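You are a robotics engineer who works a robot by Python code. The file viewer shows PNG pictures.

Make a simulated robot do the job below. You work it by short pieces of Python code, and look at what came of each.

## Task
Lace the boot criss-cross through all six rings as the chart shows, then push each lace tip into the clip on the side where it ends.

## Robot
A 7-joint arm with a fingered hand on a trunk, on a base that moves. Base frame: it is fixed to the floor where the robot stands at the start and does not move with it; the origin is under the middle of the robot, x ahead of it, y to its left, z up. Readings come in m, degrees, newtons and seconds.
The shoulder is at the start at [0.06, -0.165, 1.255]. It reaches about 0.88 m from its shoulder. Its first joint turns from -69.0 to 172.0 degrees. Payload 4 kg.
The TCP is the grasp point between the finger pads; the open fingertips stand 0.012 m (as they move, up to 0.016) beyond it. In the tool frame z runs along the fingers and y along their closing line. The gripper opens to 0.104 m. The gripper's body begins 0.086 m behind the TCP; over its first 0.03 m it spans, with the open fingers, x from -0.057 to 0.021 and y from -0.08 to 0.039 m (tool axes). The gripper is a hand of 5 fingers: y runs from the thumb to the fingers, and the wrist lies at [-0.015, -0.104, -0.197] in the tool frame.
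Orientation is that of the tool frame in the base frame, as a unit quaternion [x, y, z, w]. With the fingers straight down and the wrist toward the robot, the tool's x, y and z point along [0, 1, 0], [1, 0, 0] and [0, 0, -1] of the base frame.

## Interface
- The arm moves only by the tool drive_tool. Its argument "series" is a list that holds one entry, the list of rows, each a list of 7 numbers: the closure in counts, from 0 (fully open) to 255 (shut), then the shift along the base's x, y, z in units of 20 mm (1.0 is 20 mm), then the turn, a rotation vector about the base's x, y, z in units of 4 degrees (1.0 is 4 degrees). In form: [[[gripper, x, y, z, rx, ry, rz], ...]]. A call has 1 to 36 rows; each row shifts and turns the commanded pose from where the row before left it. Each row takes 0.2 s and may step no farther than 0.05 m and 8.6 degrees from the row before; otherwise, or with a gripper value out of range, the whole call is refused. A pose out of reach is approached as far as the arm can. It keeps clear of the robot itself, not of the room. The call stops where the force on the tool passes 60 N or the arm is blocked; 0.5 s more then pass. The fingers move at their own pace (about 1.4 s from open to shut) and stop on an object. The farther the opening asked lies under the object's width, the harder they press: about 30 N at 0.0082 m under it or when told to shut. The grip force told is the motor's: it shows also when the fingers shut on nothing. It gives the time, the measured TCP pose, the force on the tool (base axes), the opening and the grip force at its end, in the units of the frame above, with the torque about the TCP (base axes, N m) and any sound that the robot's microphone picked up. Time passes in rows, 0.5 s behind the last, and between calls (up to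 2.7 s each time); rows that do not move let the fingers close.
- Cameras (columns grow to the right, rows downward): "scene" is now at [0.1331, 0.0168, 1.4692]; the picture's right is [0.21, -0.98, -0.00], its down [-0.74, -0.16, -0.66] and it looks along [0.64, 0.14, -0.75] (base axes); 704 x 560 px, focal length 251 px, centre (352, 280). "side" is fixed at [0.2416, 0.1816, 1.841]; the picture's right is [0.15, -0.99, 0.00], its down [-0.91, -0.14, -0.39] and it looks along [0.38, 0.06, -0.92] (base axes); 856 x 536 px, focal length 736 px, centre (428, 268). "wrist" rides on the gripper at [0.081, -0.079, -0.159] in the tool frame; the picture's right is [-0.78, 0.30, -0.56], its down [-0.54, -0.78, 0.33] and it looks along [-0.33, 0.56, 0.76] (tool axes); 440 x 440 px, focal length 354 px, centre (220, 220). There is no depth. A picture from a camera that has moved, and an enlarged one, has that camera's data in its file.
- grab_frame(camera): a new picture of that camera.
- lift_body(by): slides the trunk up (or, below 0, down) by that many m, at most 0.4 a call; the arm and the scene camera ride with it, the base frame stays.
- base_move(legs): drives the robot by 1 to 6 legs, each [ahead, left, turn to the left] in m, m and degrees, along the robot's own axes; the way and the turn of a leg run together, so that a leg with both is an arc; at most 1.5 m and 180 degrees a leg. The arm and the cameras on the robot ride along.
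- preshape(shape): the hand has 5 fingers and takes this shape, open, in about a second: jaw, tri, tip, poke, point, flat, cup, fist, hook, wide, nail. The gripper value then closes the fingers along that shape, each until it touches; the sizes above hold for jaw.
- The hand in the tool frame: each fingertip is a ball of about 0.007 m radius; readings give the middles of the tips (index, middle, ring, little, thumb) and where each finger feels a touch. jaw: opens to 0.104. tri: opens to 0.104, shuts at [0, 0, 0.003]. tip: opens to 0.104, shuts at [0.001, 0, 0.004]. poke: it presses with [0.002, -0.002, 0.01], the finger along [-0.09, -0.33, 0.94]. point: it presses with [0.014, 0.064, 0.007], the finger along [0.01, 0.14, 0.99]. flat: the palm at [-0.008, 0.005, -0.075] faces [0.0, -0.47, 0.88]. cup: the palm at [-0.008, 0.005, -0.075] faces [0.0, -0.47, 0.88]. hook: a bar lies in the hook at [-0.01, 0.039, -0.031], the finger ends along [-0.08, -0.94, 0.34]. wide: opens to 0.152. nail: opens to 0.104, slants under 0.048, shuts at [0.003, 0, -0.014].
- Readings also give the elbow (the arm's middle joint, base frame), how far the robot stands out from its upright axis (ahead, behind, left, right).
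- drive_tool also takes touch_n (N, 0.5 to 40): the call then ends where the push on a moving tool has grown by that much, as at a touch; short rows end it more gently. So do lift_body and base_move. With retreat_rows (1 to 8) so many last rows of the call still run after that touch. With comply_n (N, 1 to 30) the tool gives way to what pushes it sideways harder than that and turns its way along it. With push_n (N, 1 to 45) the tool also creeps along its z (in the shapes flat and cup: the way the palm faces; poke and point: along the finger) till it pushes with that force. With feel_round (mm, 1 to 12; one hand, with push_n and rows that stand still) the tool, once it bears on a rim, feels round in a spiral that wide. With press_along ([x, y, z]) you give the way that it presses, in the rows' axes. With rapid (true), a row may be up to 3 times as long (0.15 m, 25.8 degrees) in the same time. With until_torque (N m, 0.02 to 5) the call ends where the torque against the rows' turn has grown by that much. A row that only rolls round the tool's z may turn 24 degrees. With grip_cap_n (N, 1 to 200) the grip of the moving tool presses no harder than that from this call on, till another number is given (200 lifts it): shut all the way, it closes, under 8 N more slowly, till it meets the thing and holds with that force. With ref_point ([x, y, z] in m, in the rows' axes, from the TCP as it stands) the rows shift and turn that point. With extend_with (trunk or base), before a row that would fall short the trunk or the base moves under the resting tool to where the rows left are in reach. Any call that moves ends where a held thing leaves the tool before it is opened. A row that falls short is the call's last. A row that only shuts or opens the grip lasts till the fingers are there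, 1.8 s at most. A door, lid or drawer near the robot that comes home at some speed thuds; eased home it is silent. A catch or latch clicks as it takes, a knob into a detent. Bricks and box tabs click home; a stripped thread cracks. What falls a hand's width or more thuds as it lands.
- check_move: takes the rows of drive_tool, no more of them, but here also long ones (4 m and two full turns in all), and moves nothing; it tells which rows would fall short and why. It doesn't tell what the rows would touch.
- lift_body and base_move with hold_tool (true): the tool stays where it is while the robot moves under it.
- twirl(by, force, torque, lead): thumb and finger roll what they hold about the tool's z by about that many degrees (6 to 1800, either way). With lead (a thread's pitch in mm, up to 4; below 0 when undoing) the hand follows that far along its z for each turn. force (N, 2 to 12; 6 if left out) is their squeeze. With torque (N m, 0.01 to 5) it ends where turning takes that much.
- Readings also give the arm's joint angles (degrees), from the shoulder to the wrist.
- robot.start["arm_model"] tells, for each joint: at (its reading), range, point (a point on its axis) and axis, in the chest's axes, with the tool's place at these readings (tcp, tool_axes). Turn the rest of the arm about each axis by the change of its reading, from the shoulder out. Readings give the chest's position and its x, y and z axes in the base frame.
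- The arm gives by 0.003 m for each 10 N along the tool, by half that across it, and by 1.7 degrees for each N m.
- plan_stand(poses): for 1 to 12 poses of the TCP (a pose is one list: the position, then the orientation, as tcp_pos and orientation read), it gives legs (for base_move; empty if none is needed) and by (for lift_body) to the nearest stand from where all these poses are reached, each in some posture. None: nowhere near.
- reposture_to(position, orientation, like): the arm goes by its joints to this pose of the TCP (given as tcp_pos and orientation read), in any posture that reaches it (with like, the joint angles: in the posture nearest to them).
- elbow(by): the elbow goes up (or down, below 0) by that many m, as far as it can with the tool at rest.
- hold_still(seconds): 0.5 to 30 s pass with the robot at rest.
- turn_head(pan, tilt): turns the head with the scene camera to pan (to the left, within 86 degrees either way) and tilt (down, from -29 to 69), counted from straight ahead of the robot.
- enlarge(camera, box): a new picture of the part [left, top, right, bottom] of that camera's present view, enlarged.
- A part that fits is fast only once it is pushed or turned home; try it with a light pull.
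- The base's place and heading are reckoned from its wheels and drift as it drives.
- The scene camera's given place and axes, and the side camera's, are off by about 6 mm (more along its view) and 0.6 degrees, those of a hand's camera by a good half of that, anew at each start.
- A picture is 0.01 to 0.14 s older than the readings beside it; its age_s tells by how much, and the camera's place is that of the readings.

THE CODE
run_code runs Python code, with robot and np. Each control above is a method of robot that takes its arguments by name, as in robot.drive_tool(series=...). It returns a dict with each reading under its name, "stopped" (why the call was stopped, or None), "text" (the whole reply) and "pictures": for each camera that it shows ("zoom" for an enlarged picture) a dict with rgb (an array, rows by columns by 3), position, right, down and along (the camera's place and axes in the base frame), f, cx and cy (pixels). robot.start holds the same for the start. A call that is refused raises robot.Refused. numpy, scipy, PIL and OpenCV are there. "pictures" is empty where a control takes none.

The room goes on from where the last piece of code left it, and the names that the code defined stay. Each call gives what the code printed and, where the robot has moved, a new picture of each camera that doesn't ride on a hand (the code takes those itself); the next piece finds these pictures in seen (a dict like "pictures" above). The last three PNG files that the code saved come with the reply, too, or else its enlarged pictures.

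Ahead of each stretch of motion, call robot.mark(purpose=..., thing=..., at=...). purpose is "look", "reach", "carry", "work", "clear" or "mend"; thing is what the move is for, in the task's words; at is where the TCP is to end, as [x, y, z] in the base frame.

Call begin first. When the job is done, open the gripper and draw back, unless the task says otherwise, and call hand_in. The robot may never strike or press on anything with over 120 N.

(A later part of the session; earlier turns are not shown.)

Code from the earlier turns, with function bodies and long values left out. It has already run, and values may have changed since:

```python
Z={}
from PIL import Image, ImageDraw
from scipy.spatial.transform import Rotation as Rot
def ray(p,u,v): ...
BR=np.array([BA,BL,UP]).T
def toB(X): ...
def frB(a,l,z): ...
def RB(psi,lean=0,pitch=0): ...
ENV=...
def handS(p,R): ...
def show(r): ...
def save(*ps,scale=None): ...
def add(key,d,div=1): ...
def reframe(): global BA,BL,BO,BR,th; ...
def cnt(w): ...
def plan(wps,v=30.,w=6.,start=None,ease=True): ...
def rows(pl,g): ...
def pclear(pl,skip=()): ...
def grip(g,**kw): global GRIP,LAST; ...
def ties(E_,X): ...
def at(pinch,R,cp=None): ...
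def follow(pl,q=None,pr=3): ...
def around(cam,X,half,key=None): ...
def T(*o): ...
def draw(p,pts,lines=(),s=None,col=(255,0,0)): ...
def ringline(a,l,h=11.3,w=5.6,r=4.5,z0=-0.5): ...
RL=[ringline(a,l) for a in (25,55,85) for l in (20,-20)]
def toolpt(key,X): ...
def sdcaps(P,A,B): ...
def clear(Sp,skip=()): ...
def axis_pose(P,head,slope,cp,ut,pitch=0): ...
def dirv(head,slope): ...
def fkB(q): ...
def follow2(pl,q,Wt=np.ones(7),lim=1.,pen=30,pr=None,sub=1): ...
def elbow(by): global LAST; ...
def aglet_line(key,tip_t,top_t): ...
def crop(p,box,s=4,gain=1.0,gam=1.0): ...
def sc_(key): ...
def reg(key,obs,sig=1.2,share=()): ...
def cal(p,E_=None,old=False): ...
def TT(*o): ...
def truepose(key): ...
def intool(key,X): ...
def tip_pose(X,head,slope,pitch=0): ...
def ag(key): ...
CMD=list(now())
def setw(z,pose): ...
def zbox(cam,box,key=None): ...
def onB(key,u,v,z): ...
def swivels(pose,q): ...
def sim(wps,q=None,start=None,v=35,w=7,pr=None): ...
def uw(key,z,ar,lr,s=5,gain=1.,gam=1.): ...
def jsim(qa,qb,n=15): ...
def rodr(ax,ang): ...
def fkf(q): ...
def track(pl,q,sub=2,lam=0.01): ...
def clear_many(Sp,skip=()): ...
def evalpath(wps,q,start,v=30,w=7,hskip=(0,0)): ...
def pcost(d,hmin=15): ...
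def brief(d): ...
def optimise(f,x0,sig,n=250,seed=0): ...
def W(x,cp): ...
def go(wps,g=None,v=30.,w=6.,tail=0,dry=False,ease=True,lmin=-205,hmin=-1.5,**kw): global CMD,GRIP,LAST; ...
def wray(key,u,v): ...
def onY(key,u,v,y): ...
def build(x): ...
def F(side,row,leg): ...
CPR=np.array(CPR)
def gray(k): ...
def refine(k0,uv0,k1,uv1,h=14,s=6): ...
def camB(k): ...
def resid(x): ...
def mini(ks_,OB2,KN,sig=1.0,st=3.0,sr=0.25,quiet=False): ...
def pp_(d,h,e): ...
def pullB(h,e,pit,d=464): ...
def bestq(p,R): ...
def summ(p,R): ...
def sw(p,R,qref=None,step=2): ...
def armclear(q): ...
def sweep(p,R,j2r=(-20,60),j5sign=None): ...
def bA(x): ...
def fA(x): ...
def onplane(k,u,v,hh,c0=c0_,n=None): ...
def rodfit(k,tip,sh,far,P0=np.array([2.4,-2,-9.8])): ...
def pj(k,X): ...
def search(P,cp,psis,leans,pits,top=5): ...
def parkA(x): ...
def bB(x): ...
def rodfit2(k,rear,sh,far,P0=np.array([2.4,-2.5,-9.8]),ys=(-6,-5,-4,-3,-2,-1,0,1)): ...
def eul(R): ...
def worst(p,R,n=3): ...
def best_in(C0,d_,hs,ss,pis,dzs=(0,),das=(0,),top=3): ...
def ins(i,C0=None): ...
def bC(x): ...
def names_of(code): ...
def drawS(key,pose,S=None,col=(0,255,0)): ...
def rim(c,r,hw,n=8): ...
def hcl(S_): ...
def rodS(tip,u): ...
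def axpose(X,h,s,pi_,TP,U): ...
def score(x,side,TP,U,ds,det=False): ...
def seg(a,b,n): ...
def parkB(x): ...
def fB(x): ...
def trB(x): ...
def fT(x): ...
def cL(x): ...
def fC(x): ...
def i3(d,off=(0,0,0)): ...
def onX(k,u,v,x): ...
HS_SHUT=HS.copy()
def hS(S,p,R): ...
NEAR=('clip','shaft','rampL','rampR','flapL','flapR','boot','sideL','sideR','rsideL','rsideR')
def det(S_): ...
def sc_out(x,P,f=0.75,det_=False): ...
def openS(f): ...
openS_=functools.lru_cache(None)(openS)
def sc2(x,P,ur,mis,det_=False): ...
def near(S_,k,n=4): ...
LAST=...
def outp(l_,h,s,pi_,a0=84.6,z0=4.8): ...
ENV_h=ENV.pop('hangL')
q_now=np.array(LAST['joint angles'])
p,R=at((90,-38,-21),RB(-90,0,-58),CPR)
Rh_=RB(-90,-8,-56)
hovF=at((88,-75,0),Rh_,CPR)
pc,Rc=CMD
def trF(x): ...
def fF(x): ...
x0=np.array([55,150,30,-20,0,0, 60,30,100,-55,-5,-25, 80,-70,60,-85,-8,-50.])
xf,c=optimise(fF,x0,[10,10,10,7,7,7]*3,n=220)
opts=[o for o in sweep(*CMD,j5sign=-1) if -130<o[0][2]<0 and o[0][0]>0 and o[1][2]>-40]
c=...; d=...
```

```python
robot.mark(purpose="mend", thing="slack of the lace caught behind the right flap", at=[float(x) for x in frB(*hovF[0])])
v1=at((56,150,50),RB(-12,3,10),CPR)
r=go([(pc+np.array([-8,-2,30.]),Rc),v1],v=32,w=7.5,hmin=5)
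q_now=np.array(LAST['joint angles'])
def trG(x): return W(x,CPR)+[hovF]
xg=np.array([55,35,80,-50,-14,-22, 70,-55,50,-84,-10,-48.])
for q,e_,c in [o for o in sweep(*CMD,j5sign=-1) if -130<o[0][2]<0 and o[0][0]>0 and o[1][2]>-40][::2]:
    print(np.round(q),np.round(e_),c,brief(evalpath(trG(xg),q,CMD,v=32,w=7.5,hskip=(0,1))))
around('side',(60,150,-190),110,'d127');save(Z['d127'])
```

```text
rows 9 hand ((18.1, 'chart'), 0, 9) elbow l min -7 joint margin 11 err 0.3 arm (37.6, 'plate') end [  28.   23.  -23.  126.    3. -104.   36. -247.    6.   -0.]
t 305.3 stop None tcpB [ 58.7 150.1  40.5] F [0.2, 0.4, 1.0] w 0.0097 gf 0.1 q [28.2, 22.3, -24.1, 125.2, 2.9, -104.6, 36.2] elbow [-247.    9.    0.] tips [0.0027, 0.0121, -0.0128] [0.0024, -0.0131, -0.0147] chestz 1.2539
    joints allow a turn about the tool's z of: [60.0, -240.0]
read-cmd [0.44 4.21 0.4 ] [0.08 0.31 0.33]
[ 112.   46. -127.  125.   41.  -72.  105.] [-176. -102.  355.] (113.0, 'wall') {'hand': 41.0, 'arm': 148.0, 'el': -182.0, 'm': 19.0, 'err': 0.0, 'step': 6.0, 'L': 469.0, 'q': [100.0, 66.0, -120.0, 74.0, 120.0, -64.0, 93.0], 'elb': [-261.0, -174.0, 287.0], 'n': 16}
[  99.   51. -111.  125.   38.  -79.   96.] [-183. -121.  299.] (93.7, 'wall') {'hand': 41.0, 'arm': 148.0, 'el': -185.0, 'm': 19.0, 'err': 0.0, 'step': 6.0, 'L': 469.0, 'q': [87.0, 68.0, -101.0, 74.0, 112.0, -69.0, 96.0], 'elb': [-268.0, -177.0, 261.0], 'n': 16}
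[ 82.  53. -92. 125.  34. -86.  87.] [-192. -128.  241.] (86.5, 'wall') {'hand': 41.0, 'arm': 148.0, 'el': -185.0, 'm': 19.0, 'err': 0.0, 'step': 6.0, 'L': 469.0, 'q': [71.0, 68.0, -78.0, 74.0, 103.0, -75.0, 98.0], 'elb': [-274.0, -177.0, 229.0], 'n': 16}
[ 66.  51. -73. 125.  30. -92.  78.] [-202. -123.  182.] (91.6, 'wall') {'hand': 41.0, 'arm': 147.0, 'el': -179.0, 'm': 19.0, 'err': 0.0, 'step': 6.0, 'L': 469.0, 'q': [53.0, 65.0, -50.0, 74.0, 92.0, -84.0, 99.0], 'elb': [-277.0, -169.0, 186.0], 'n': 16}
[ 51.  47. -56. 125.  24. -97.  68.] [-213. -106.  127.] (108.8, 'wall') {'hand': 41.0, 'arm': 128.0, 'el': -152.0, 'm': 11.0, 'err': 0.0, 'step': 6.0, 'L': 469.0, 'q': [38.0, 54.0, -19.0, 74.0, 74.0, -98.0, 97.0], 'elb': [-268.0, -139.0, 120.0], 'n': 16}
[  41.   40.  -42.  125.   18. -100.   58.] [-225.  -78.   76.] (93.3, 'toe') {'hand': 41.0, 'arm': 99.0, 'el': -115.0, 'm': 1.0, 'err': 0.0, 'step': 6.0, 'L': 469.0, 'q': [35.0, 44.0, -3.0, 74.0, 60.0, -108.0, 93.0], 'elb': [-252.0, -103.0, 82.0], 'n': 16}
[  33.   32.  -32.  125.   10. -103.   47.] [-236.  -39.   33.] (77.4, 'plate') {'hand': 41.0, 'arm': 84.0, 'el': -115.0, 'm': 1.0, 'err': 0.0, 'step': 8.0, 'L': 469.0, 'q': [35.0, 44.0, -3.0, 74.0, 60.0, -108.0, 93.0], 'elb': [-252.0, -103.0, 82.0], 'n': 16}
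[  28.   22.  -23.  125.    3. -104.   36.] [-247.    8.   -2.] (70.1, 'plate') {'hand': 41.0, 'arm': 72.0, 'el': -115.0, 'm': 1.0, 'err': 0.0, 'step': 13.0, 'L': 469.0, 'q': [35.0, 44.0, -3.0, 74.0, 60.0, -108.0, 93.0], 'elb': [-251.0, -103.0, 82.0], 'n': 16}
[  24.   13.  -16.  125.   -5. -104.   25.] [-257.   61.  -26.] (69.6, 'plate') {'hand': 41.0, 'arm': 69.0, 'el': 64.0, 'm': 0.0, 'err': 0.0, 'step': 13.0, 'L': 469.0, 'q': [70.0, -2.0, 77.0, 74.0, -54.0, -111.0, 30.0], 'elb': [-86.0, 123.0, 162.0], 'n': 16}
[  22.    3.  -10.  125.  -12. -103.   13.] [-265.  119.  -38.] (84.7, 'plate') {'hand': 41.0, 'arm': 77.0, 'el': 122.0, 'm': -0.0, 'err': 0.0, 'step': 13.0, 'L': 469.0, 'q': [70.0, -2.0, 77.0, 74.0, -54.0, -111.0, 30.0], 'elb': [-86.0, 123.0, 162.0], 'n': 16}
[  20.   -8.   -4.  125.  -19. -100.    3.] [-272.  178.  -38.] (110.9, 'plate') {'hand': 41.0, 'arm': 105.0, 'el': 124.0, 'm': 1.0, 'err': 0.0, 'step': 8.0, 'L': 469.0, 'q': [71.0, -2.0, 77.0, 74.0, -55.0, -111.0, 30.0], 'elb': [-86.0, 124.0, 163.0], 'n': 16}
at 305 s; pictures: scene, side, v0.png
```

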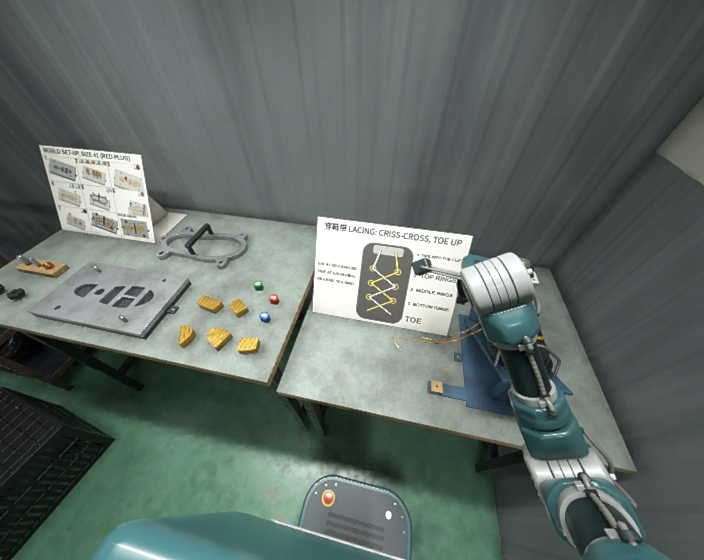

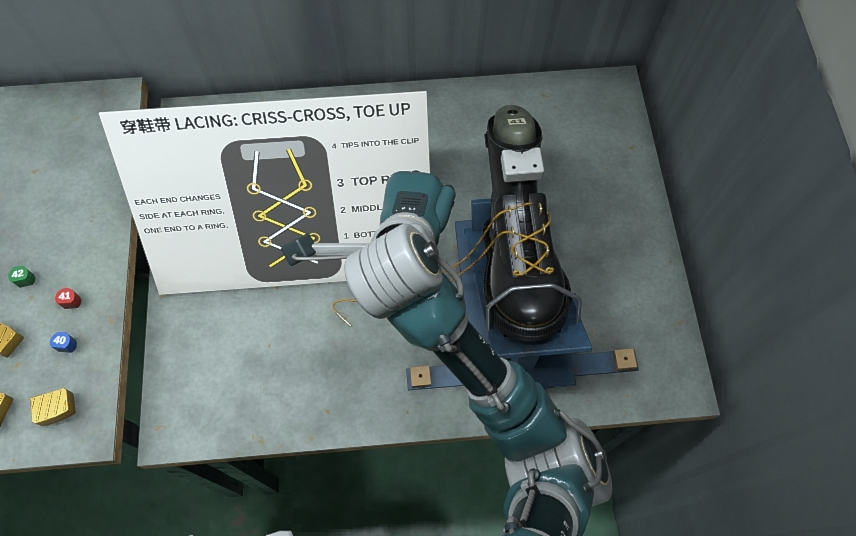

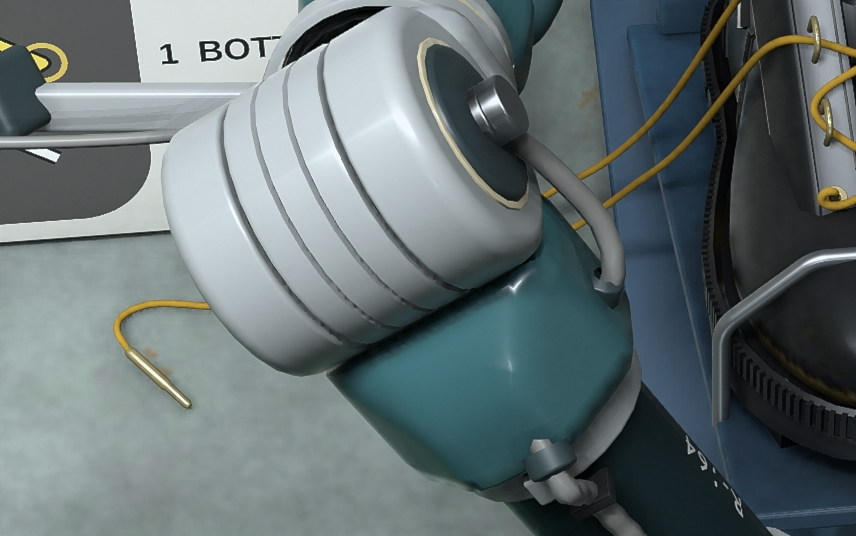

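```python
elbow(0.17);q_now=np.array(LAST['joint angles'])
d=evalpath(trG(xg),q_now,CMD,v=32,w=7.5,hskip=(0,1));print(brief(d))
assert d['m']>8
r=go(trG(xg),v=30,w=7.5,hmin=20,tail=1)
q_now=np.array(LAST['joint angles']); print(armclear(q_now))
zbox('wrist',[0,0,440,440],'w128');zbox('wrist',[130,200,330,400],'w129')
save(Z['w128'],crop(Z['w129'],(0,0,440,440),2,1.6,.6))
```

```text
t 307.0 stop None tcpB [ 61.1 150.6  41.1] F [0.2, 0.0, -0.4] w 0.0097 gf 0.0 q [63.4, 49.7, -69.7, 125.2, 28.9, -93.1, 76.2] elbow [-200. -115.  171.] tips [0.0027, 0.0121, -0.0128] [0.0024, -0.0131, -0.0147] chestz 1.2535
{'hand': 41.0, 'arm': 147.0, 'el': -177.0, 'm': 19.0, 'err': 0.0, 'step': 6.0, 'L': 469.0, 'q': [50.0, 63.0, -45.0, 74.0, 90.0, -86.0, 99.0], 'elb': [-276.0, -167.0, 177.0], 'n': 16}
rows 17 hand ((37.4, 'rsideR'), 15, 16) elbow l min -177 joint margin 19 err 0.3 arm (148.3, 'toe') end [  50.   63.  -45.   74.   90.  -86.   99. -276. -167.  177.]
t 310.8 stop None tcpB [ 86.6 -64.3  -8.6] F [-0.1, -0.4, 0.2] w 0.0097 gf 0.1 q [50.7, 63.4, -45.8, 75.1, 90.4, -85.6, 99.5] elbow [-278. -164.  176.] tips [0.0027, 0.0121, -0.0128] [0.0024, -0.0131, -0.0147] chestz 1.253
    joints allow a turn about the tool's z of: [50.0, -150.0]
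read-cmd [ 0.06  2.48 -1.52] [0.38 0.33 0.3 ]
(48.5, 'wall')
at 311 s; pictures: scene, side, v0.png, v1.png
```

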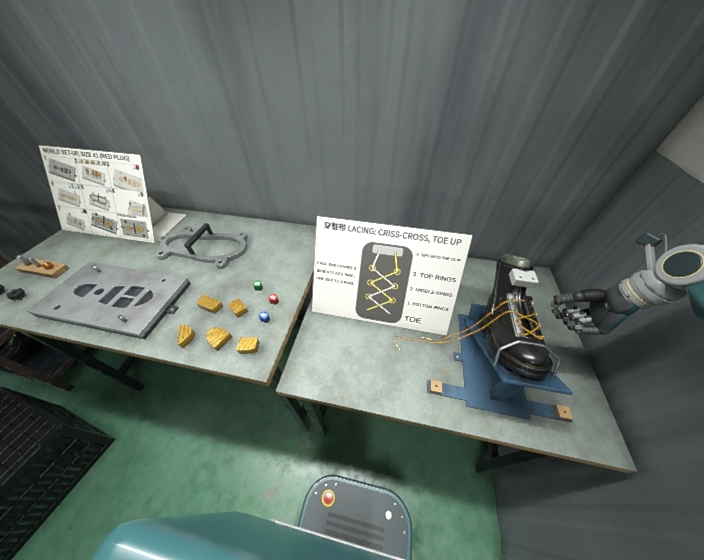

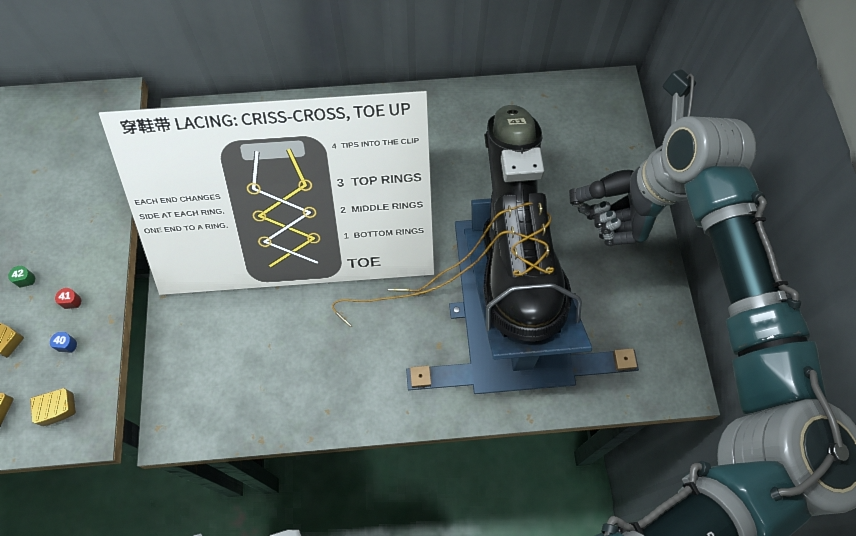

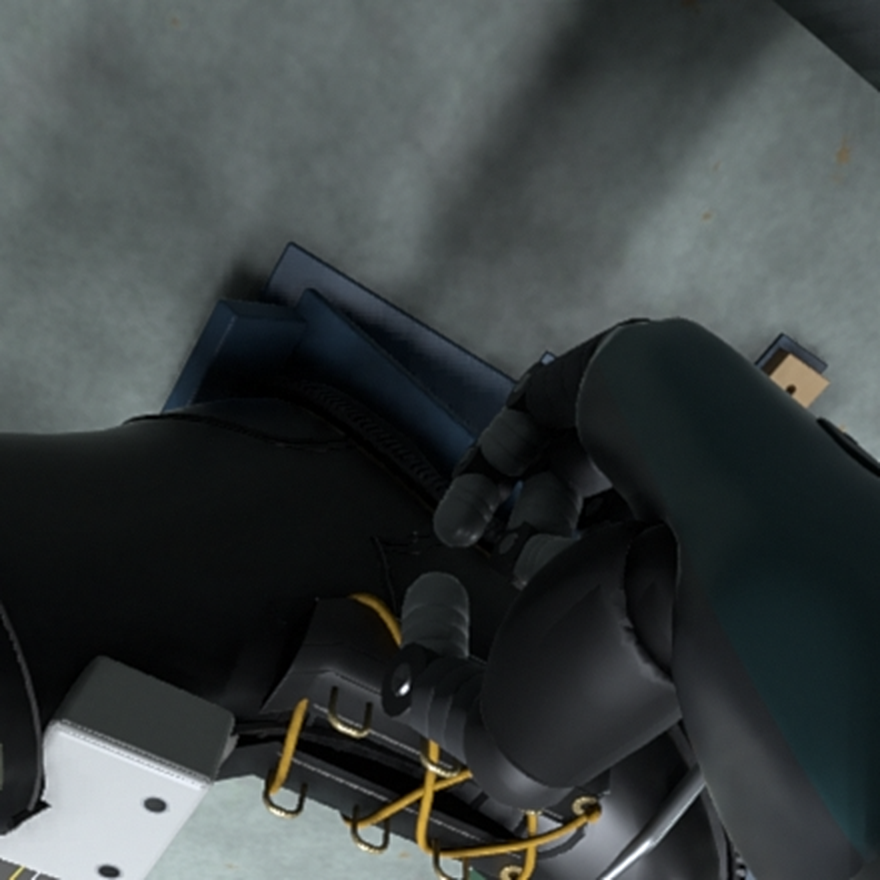

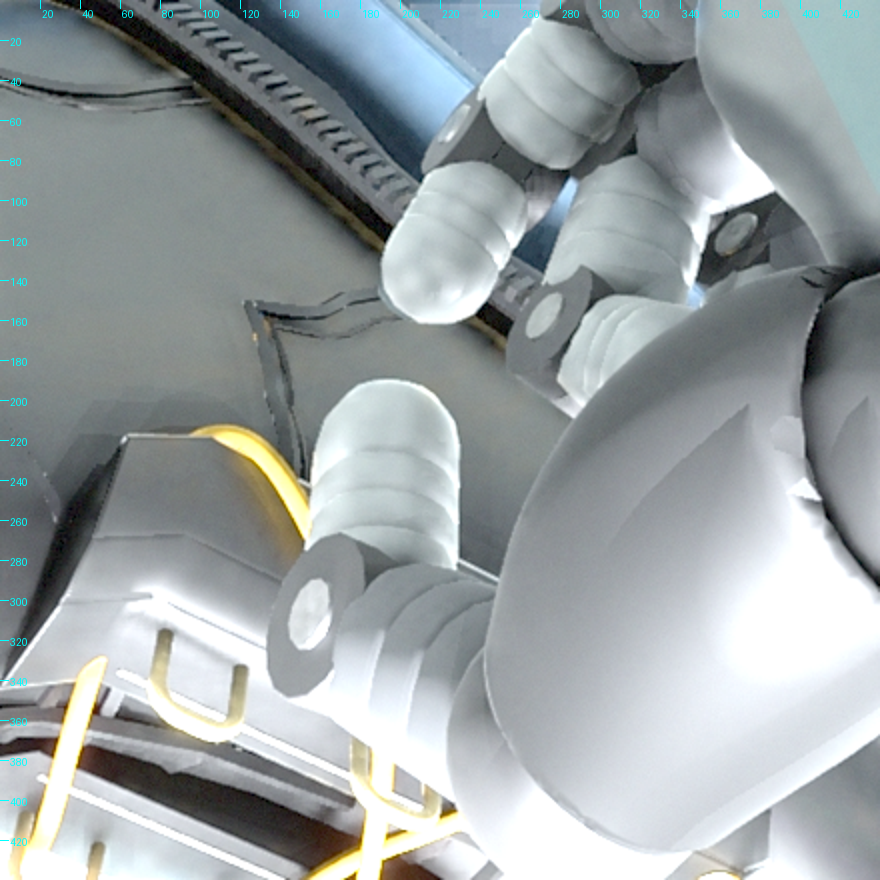

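```python
zbox('wrist',[130,270,250,390],'w130');around('side',np.array([78,-25,-8.]),26,'d130')
def br(k,g=1.7,ga=.7,s=2):
    im=Image.fromarray((np.clip(g*(Z[k]['rgb']/255.)**ga,0,1)*255).astype(np.uint8))
    return im.resize((880,880),Image.LANCZOS) if im.size[0]==440 else im
save(br('w130',1.3,.7),br('d130'))
```

```text
at 311 s; pictures: v0.png, v1.png
```

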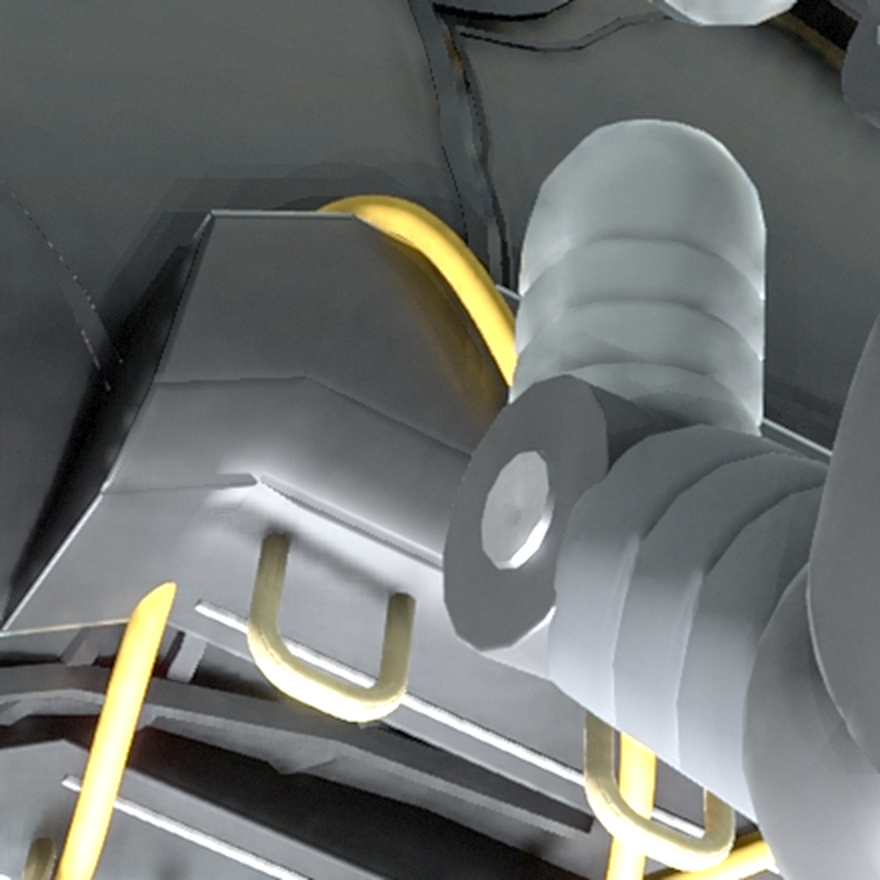

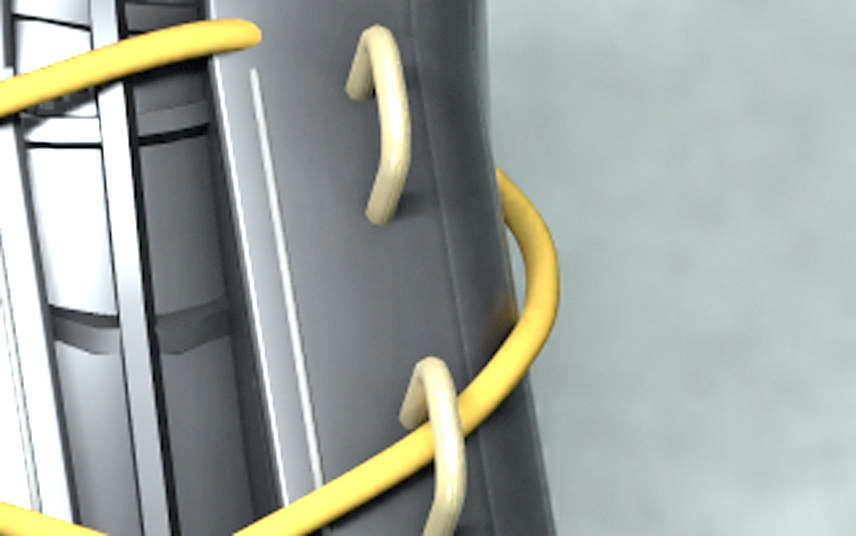

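```python
reg('w130',[(F('R',3,'b'),(276,540)),(F('R',3,'f'),(401,601)),((106.2,-24.8,7.9),(103,492)),((94.6,-25.1,0),(257,482)),((107.1,-34.4,-15.2),(212,213)),((94.8,-34.1,-22.9),(352,216)),((107,-8.6,7),(2,633))],sig=2.5,share=('w128','w129'))
Z['d130']['dl']=Z['d126']['dl']
def rayB(k,u,v):
    s=sc_(k);o,d=ray(cal(Z[k]),u/s,v/s);return toB(o),BR.T@d
from scipy.interpolate import CubicSpline
dS=np.array([(490,165),(505,185),(530,225),(545,285),(522,348),(480,400),(440,432)],float);cs=CubicSpline(np.arange(len(dS)),dS)
for uv in [(350,206),(390,213),(440,250),(480,305),(510,365)]:
    o,d=rayB('w130',*uv);best=None
    for t in np.linspace(-1,len(dS)-1,140):
        o2,d2=rayB('d130',*cs(t));s=np.linalg.lstsq(np.stack([d,-d2],1),o2-o,rcond=None)[0];e=np.linalg.norm(o+d*s[0]-o2-d2*s[1])
        if best is None or e<best[0]: best=(e,t,o+d*s[0])
    print(uv,np.round(best[0],2),round(best[1],2),np.round(best[2],1))
```

```text
w130 shift [-0.45  5.14 -1.26] res [ 0.3  3.  -0.9 -0.5  3.8  6.9  5.1  2.2 -4.9 -4.7 -3.   1.8 -1.2 -8.6]
(350, 206) 0.61 -0.4 [ 95.2 -35.  -23.2]
(390, 213) 0.01 1.06 [ 92.1 -36.3 -23. ]
(440, 250) 0.05 1.92 [ 87.5 -37.  -20.5]
(480, 305) 0.1 2.42 [ 83.1 -36.6 -16.7]
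(510, 365) 0.01 2.68 [ 79.5 -35.8 -12.5]
at 311 s; pictures: none, as the robot has not moved
```

```python
CMD[0]=CMD[0]+np.array([-0.3,3.8,-1.3])
nrm=np.array([0,-0.89,0.45]);nrm/=np.linalg.norm(nrm)
def Rxz(xd,zd,lean=0):
    z=np.array(zd,float);z/=np.linalg.norm(z);x=np.array(xd,float);x=x-z*(x@z);x/=np.linalg.norm(x)
    return np.c_[x,np.cross(z,x),z]@Rot.from_euler('y',-lean,degrees=True).as_matrix()
PF=np.array([88.8,-36.9,-21.3])
for xd in ([1,0,-.3],[1,0,-.5],[1,0,-.7]):
    RF=Rxz(xd,-nrm,-4);g_=at(PF,RF,CPR);pre=at(PF+11*nrm,RF,CPR)
    print(xd,np.round(RF[:,0],2),det(handS(*g_)),clear(handS(*g_),NEAR),brief(evalpath([pre,g_],q_now,CMD,v=10,w=5)))
```

```text
[1, 0, -0.3] [ 0.96 -0.18 -0.2 ] {'rampR': 1.7, 'flapR': 1.6, 'boot': 4.4, 'sideR': -1.6, 'rsideR': -2.8, 'rings': 4.1} (4.1, 'rings') {'hand': -3.0, 'arm': 104.0, 'el': -164.0, 'm': 18.0, 'err': 0.0, 'step': 3.0, 'L': 74.0, 'q': [54.0, 55.0, -48.0, 64.0, 94.0, -96.0, 105.0], 'elb': [-235.0, -139.0, 161.0], 'n': 7}
[1, 0, -0.5] [ 0.91 -0.25 -0.33] {'rampR': 1.7, 'flapR': 1.8, 'boot': 4.1, 'sideR': -1.6, 'rsideR': -4.3} (5.7, 'rings') {'hand': -4.0, 'arm': 100.0, 'el': -164.0, 'm': 12.0, 'err': 0.0, 'step': 4.0, 'L': 91.0, 'q': [57.0, 52.0, -50.0, 58.0, 94.0, -102.0, 111.0], 'elb': [-217.0, -127.0, 162.0], 'n': 8}
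[1, 0, -0.7] [ 0.85 -0.3  -0.44] {'rampR': 1.5, 'flapR': 2.2, 'boot': 3.7, 'sideR': -1.6, 'rsideR': -5.1} (8.5, 'rings') {'hand': -5.0, 'arm': 98.0, 'el': -164.0, 'm': 7.0, 'err': 0.0, 'step': 4.0, 'L': 106.0, 'q': [60.0, 49.0, -51.0, 52.0, 93.0, -107.0, 115.0], 'elb': [-201.0, -115.0, 164.0], 'n': 10}
at 311 s; pictures: none, as the robot has not moved
```

```python
def facet(a0,a1,p,q,sg):
    p=np.array(p,float);q=np.array(q,float);d=q-p;ang=np.degrees(np.arctan2(-d[1],d[0]));Rs_=Rot.from_euler('x',-ang*sg,degrees=True).as_matrix();m=(p+q)/2
    return (np.array([(a0+a1)/2,m[0]*sg,m[1]])+Rs_@np.array([0,0,-2.]),np.array([(a1-a0)/2,np.linalg.norm(d)/2,2.]),Rs_)
for nm,sg in (('L',1),('R',-1)):
    ENV['side'+nm]=facet(7,95,(25.1,0),(30.3,-6.8),sg);ENV['low'+nm]=facet(30,95,(30.3,-6.8),(34.2,-22.9),sg)
    ENV['rside'+nm]=facet(99,107,(25.1,5.5),(30.3,-1.3),sg)
ENV['boot']=(np.array([45,0,-58]),np.array([65,33,34]),None)
NEAR=NEAR+('lowL','lowR')
for nn,xd in (([0,-.95,.31],[1,0,-.3]),([0,-.95,.31],[1,0,-.5]),([0,-.97,.24],[1,0,-.35]),([0,-.93,.37],[1,0,-.35])):
    nrm=np.array(nn)/np.linalg.norm(nn);RF=Rxz(xd,-nrm,-4);g_=at(PF,RF,CPR);pre=at(PF+11*nrm,RF,CPR)
    print(nn,xd,np.round(RF[:,0],2),det(handS(*g_)),clear(handS(*g_),NEAR),brief(evalpath([pre,g_],q_now,CMD,v=10,w=5)))
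```

```text
[0, -0.95, 0.31] [1, 0, -0.3] [ 0.96 -0.15 -0.24] {'flapR': 4.6, 'sideR': 0.1, 'rsideR': 2.5, 'lowR': -1.3} (9.1, 'rings') {'hand': -1.0, 'arm': 112.0, 'el': -164.0, 'm': 16.0, 'err': 0.0, 'step': 4.0, 'L': 86.0, 'q': [53.0, 53.0, -46.0, 56.0, 100.0, -98.0, 100.0], 'elb': [-230.0, -132.0, 154.0], 'n': 8}
[0, -0.95, 0.31] [1, 0, -0.5] [ 0.9  -0.2  -0.39] {'flapR': 4.8, 'sideR': 0.5, 'rsideR': 0.8, 'lowR': -1.3} (10.2, 'rings') {'hand': -1.0, 'arm': 108.0, 'el': -164.0, 'm': 9.0, 'err': 0.0, 'step': 5.0, 'L': 101.0, 'q': [57.0, 50.0, -48.0, 50.0, 99.0, -105.0, 105.0], 'elb': [-209.0, -119.0, 157.0], 'n': 9}
[0, -0.97, 0.24] [1, 0, -0.35] [ 0.94 -0.14 -0.29] {'boot': 4.7, 'sideR': 1.0, 'rsideR': 3.2, 'lowR': -0.5} (10.8, 'rings') {'hand': -0.0, 'arm': 115.0, 'el': -164.0, 'm': 12.0, 'err': 0.0, 'step': 4.0, 'L': 97.0, 'q': [54.0, 51.0, -46.0, 51.0, 102.0, -101.0, 99.0], 'elb': [-220.0, -124.0, 151.0], 'n': 9}
[0, -0.93, 0.37] [1, 0, -0.35] [ 0.95 -0.18 -0.26] {'rampR': 3.7, 'flapR': 3.7, 'sideR': -0.5, 'rsideR': 0.9, 'lowR': -2.0} (7.5, 'rings') {'hand': -2.0, 'arm': 107.0, 'el': -164.0, 'm': 15.0, 'err': 0.0, 'step': 4.0, 'L': 85.0, 'q': [55.0, 53.0, -48.0, 58.0, 97.0, -99.0, 104.0], 'elb': [-227.0, -132.0, 157.0], 'n': 8}
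at 311 s; pictures: none, as the robot has not moved
```

```python
nrm=np.array([0,-.965,.26]);nrm/=np.linalg.norm(nrm);RF=Rxz([1,0,-.35],-nrm,-4);print(eul(RF))
pre=at(PF+11*nrm,RF,CPR)
r=go([pre],v=8,w=4,hmin=3,tail=1)
q_now=np.array(LAST['joint angles']); print(armclear(q_now))
zbox('wrist',[140,220,290,370],'w131');around('side',np.array([85,-35,-10.]),34,'d131')
save(br('w131',1.3,.7),br('d131',1.3,.8))
```

```text
[-99.   16.9 -72.9]
rows 10 hand ((10.3, 'lowR'), 8, 9) elbow l min -165 joint margin 13 err 0.1 arm (118.8, 'toe') end [  55.   51.  -46.   50.  101. -102.   98. -219. -126.  156.]
t 312.8 stop None tcpB [ 86.6 -40.8 -22. ] F [-0.7, -1.1, 0.0] w 0.0097 gf 0.0 q [55.3, 51.4, -45.6, 50.1, 100.8, -102.5, 98.3] elbow [-222. -122.  158.] tips [0.0027, 0.0121, -0.0128] [0.0024, -0.0131, -0.0147] chestz 1.2522
    joints allow a turn about the tool's z of: [20.0, -150.0]
read-cmd [ 0.38 -3.44 -0.34] [ 0.13 -0.01 -0.11]
(29.5, 'wall')
at 313 s; pictures: scene, side, v0.png, v1.png
```

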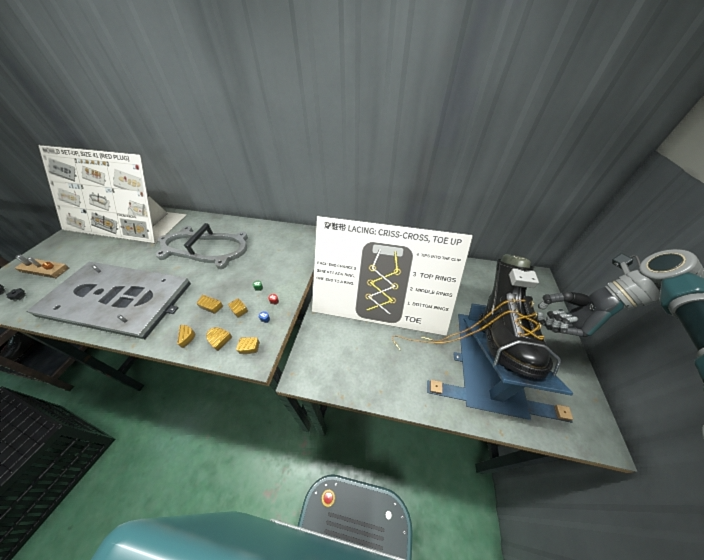

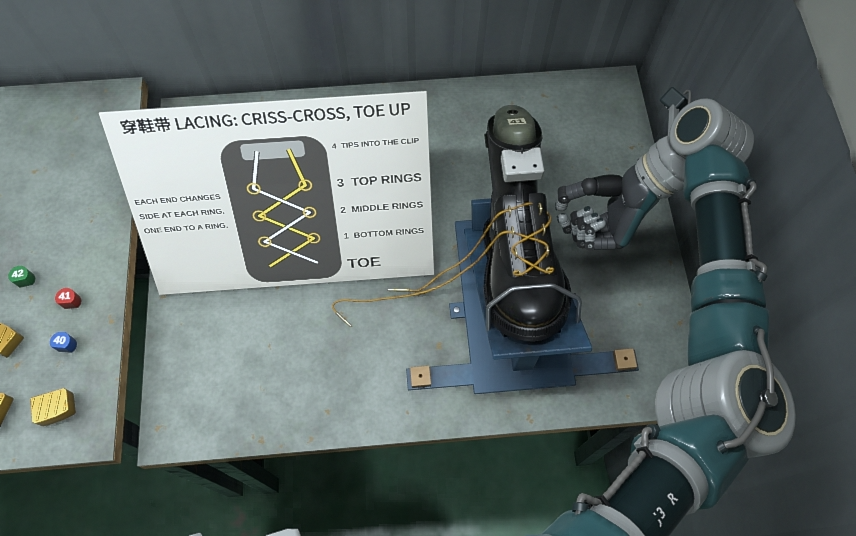

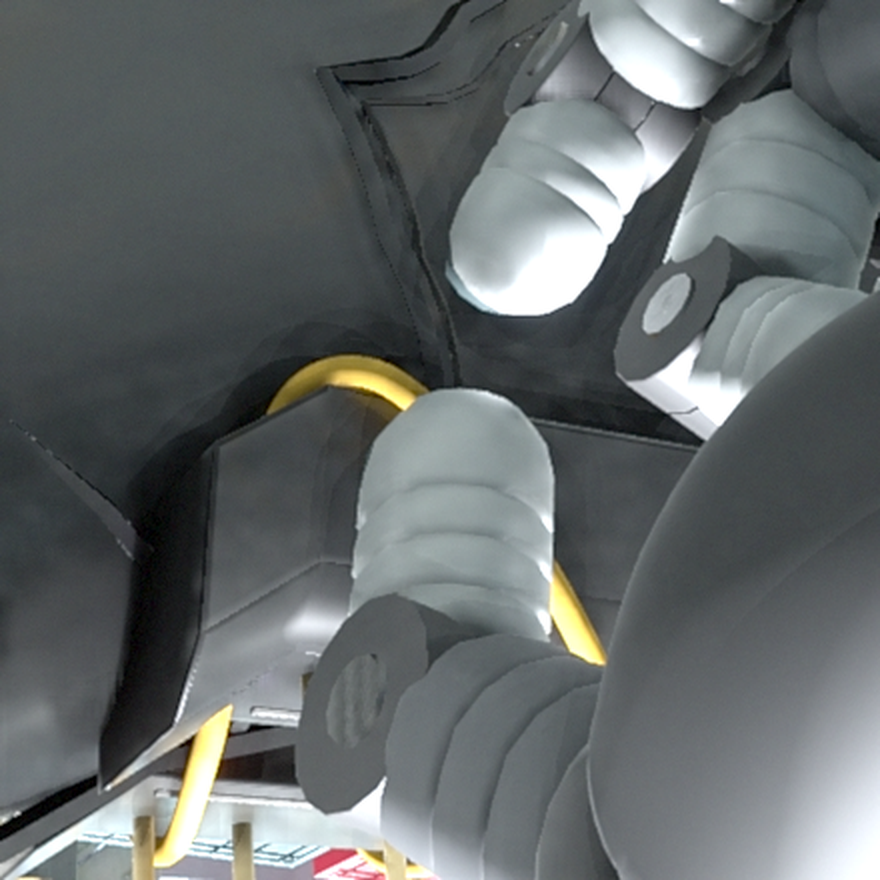

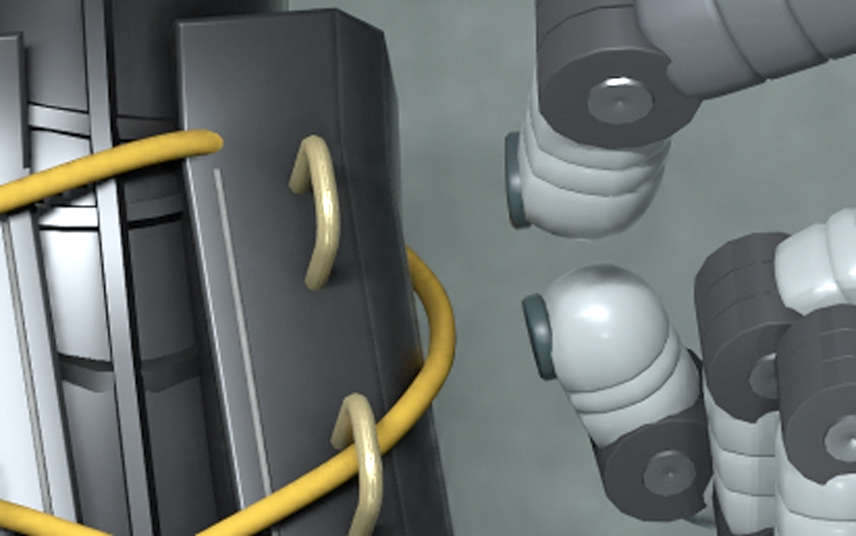

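```python
reg('w131',[((107.1,-34.4,-15.2),(216,448)),((94.8,-34.1,-22.9),(329,386)),((107,-30.5,1.1),(203,628)),((106.2,-24.8,7.9),(176,722)),((107,-8.6,7),(103,790)),(F('L',3,'b'),(143,818)),(F('L',3,'f'),(241,824))],sig=2.5)
reg('d131',[(F('R',3,'f'),(315,285)),(F('R',3,'b'),(298,188)),(F('R',2,'b'),(340,442)),((106.2,-24.8,7.9),(337,10)),((107,-8.6,7),(179,21))],sig=4)
p,R=truepose('w131');print('pocket',p+R@CPR,'cmd',CMD[0]+CMD[1]@CPR)
T1=p+R@np.array([-7.7,-34.5,-22.5]);T2=p+R@np.array([-4.2,26.7,-21]);ft=np.array(LAST['fingertips'])*1000
pts_=[T1,T2,p+R@ft[0],p+R@ft[4],p+R@np.array([2.7,-13,-7.3]),p+R@np.array([2.7,12,-6])]
Z['d131']['rgb0']=Z['d131']['rgb']
for uv in [(280,400),(310,375),(350,370),(390,385),(415,402),(560,580),(595,655)]:
    o,d=rayB('w131',*uv);best=None
    for t in np.linspace(-1.5,len(dS)-1,160):
        o2,d2=rayB('d130',*cs(t));s=np.linalg.lstsq(np.stack([d,-d2],1),o2-o,rcond=None)[0];e=np.linalg.norm(o+d*s[0]-o2-d2*s[1])
        if best is None or e<best[0]: best=(e,t,o+d*s[0])
    print(uv,np.round(best[0],2),round(best[1],2),np.round(best[2],1))
save(draw(Z['d131'],pts_,RL),draw(Z['w131'],[PF],RL))
```

```text
w131 shift [ 0.62 -2.33  2.12] res [-4.9 -7.7 -3.9  1.4 -3.5  2.1  7.3 10.   0.8 -5.   3.4 -0.9  1.1 -0.5]
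d131 shift [ 3.62 -1.34 -7.39] res [ 0.1 -3.5  1.3 -1.8  1.9  1.5 -2.6  2.8 -0.7  1. ]
pocket [ 89.4195 -49.8535 -16.3163] cmd [ 88.8    -47.5212 -18.4383]
(280, 400) 5.26 -0.42 [ 98.8 -32.3 -21.8]
(310, 375) 1.77 -0.42 [ 96.6 -34.5 -23.7]
(350, 370) 0.04 0.86 [ 93.1 -36.2 -23.9]
(390, 385) 0.06 1.71 [ 89.4 -37.2 -22.5]
(415, 402) 0.02 2.08 [ 86.9 -37.4 -21. ]
(560, 580) 0.0 4.3 [ 68.3 -30.6  -8.1]
(595, 655) 0.27 5.01 [ 62.6 -26.6  -2.7]
at 313 s; pictures: v0.png, v1.png
```

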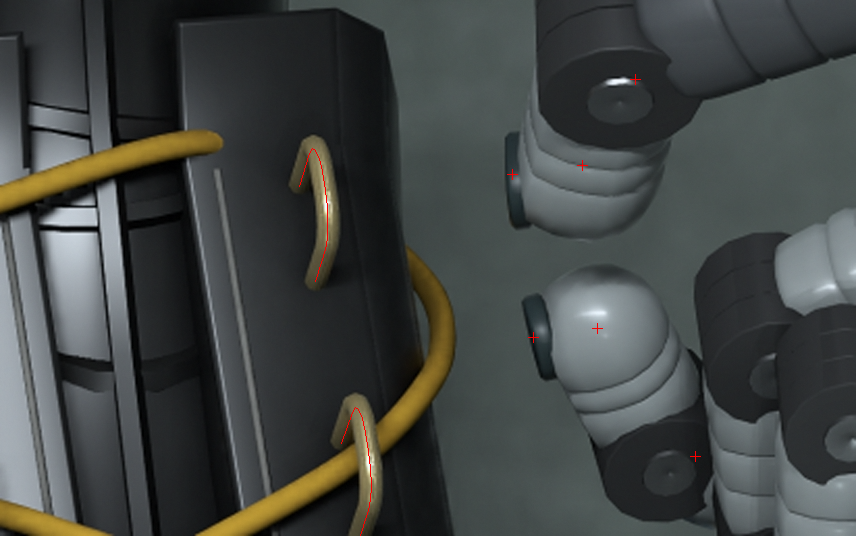

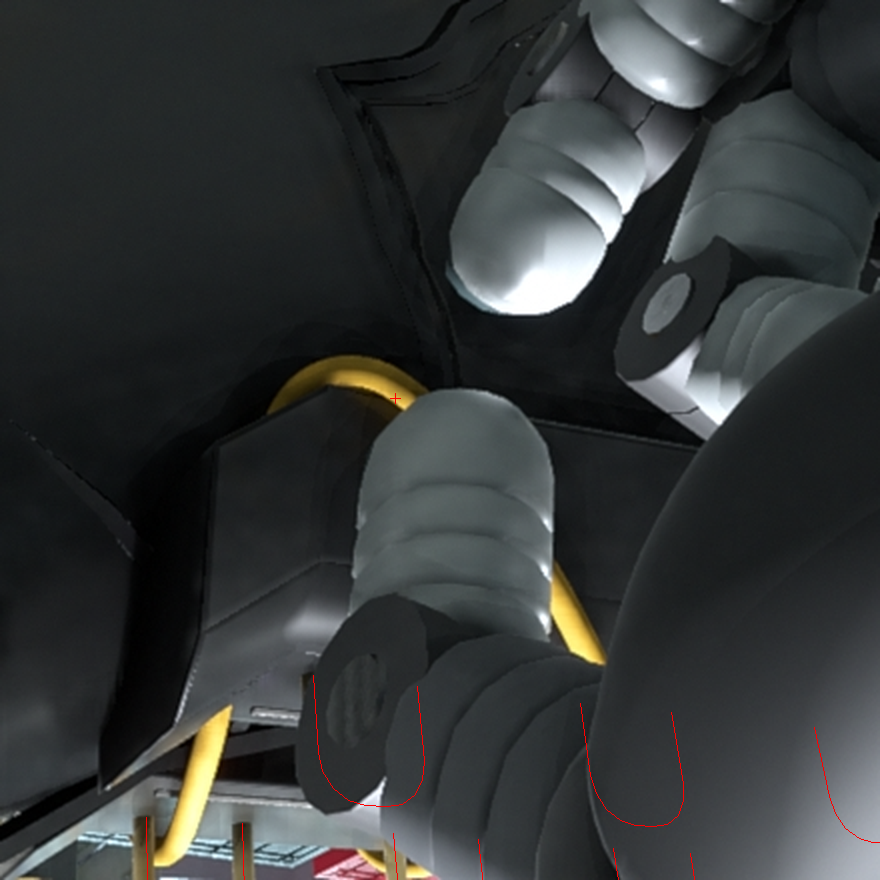

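```python
CMD[0]=CMD[0]+np.array([0,-1.7,1.4])
PF=np.array([89.8,-36.9,-22.5])
r=go([at(PF+4*nrm,RF,CPR),at(PF-0.3*nrm,RF,CPR)],v=2.2,w=4,hmin=-3,tail=1,touch_n=2)
zbox('wrist',[140,220,290,370],'w132');around('side',np.array([85,-35,-10.]),34,'d132')
save(br('w132',1.3,.7),br('d132',1.3,.8))
```

```text
rows 9 hand ((-1.3, 'lowR'), 7, 8) elbow l min -125 joint margin 12 err 0.0 arm (113.1, 'toe') end [  54.   51.  -46.   51.  101. -101.   99. -220. -124.  151.]
t 314.8 stop None tcpB [ 89.9 -29.3 -25.9] F [0.4, -0.4, -0.2] w 0.0097 gf 0.1 q [54.5, 50.8, -45.5, 51.5, 100.6, -101.3, 99.6] elbow [-222. -123.  151.] tips [0.0027, 0.0121, -0.0128] [0.0037, -0.0112, -0.0156] chestz 1.2522
    touch: [-, -, -, -, [-0.0008, -0.0066, -0.0066]]
    joints allow a turn about the tool's z of: [20.0, -160.0]
read-cmd [ 2.69 -2.91 -0.1 ] [ 0.13 -0.08 -0.02]
at 315 s; pictures: scene, side, v0.png, v1.png
```

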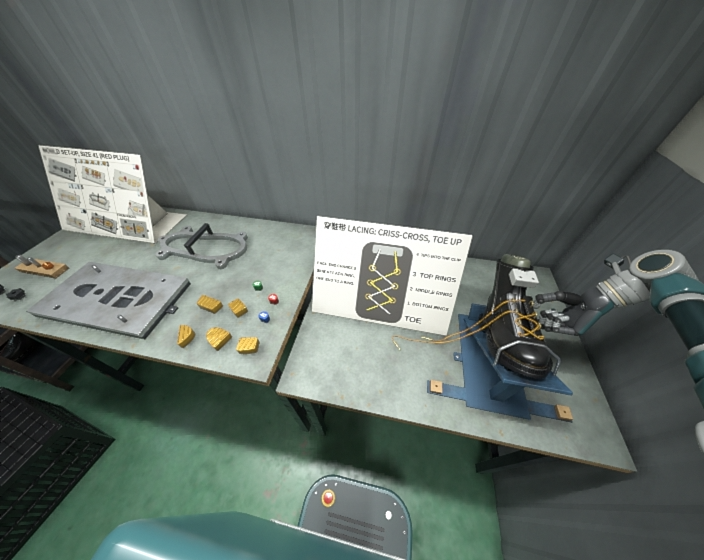

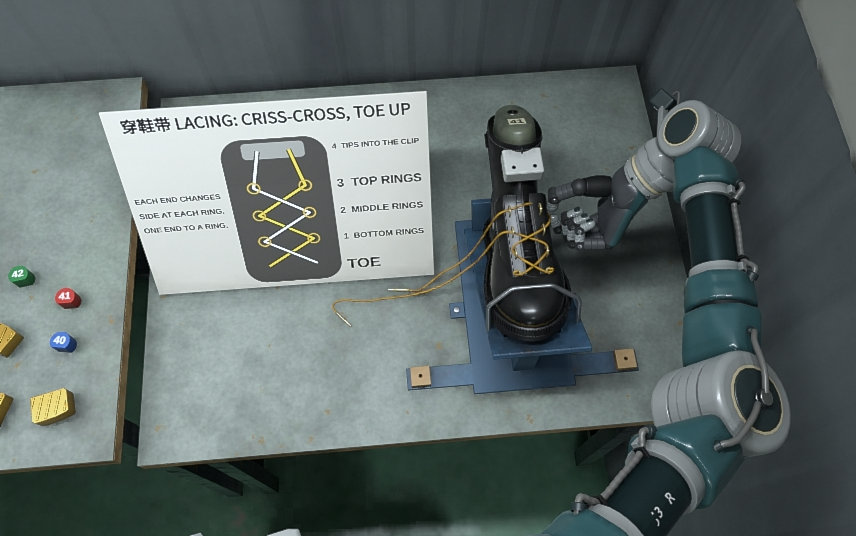

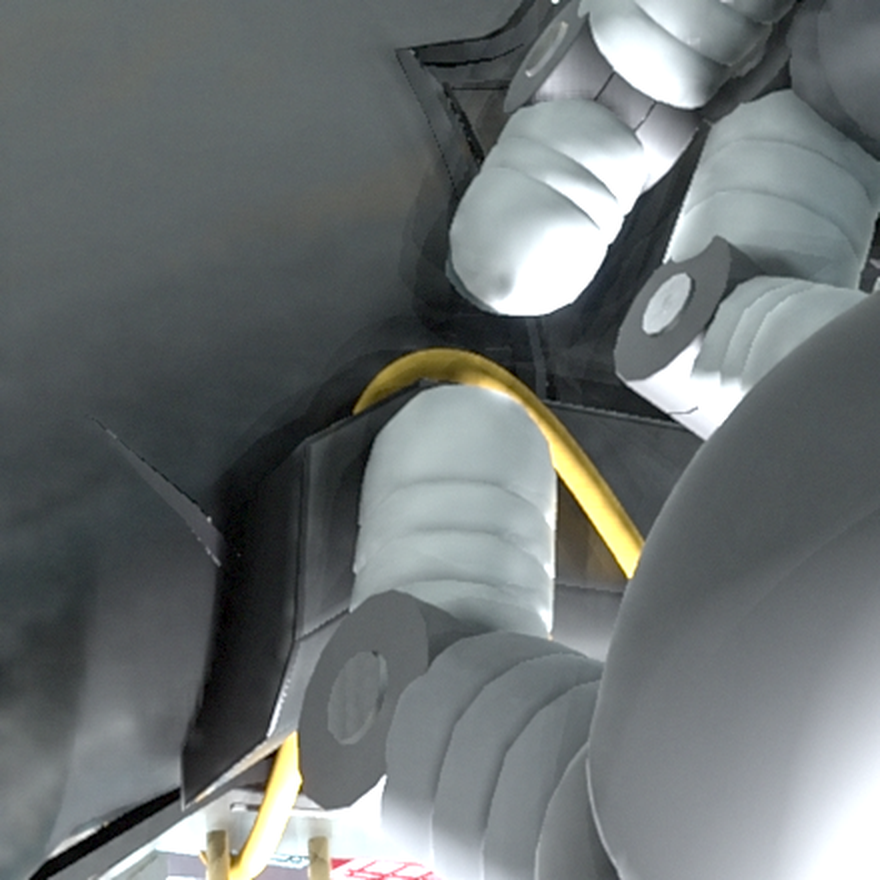

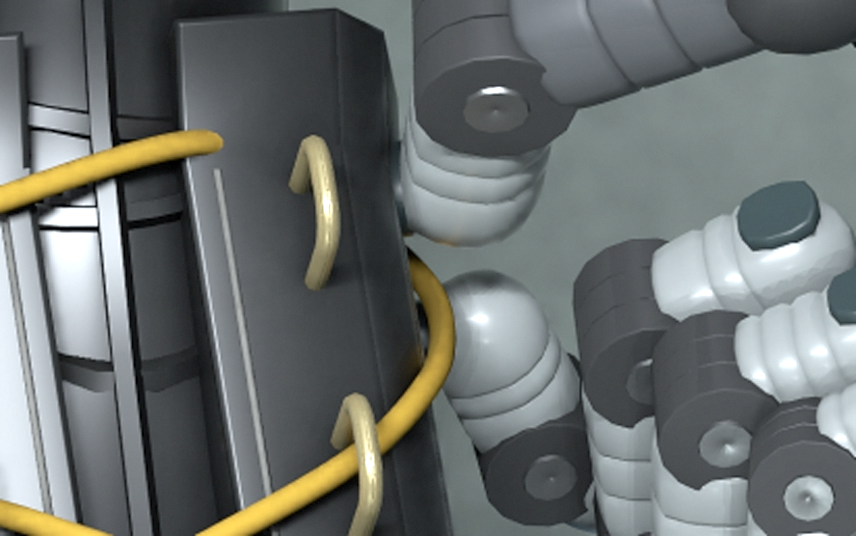

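```python
LAST=robot.drive_tool(series=[[[255.,0,0,0,0,0,0]]*4],grip_cap_n=5);GRIP=255;show(LAST);HS=HS_SHUT
zbox('wrist',[140,220,290,370],'w133');around('side',np.array([85,-35,-10.]),34,'d133')
save(br('w133',1.3,.7),br('d133',1.3,.8))
```

```text
t 316.5 stop None tcpB [ 90.1 -29.8 -25.9] F [1.6, -2.5, -0.5] w 0.0001 gf 5.0 q [54.6, 50.8, -45.5, 51.5, 100.6, -101.3, 99.6] elbow [-222. -123.  151.] tips [0.005, 0.0044, -0.0132] [0.0022, -0.0076, -0.0154] chestz 1.2538
    mean force: [0.53, -1.73, 0.33]
    touch: [-, -, -, -, [-0.0013, -0.0022, -0.0074]]
    joints allow a turn about the tool's z of: [20.0, -160.0]
at 317 s; pictures: scene, side, v0.png, v1.png
```

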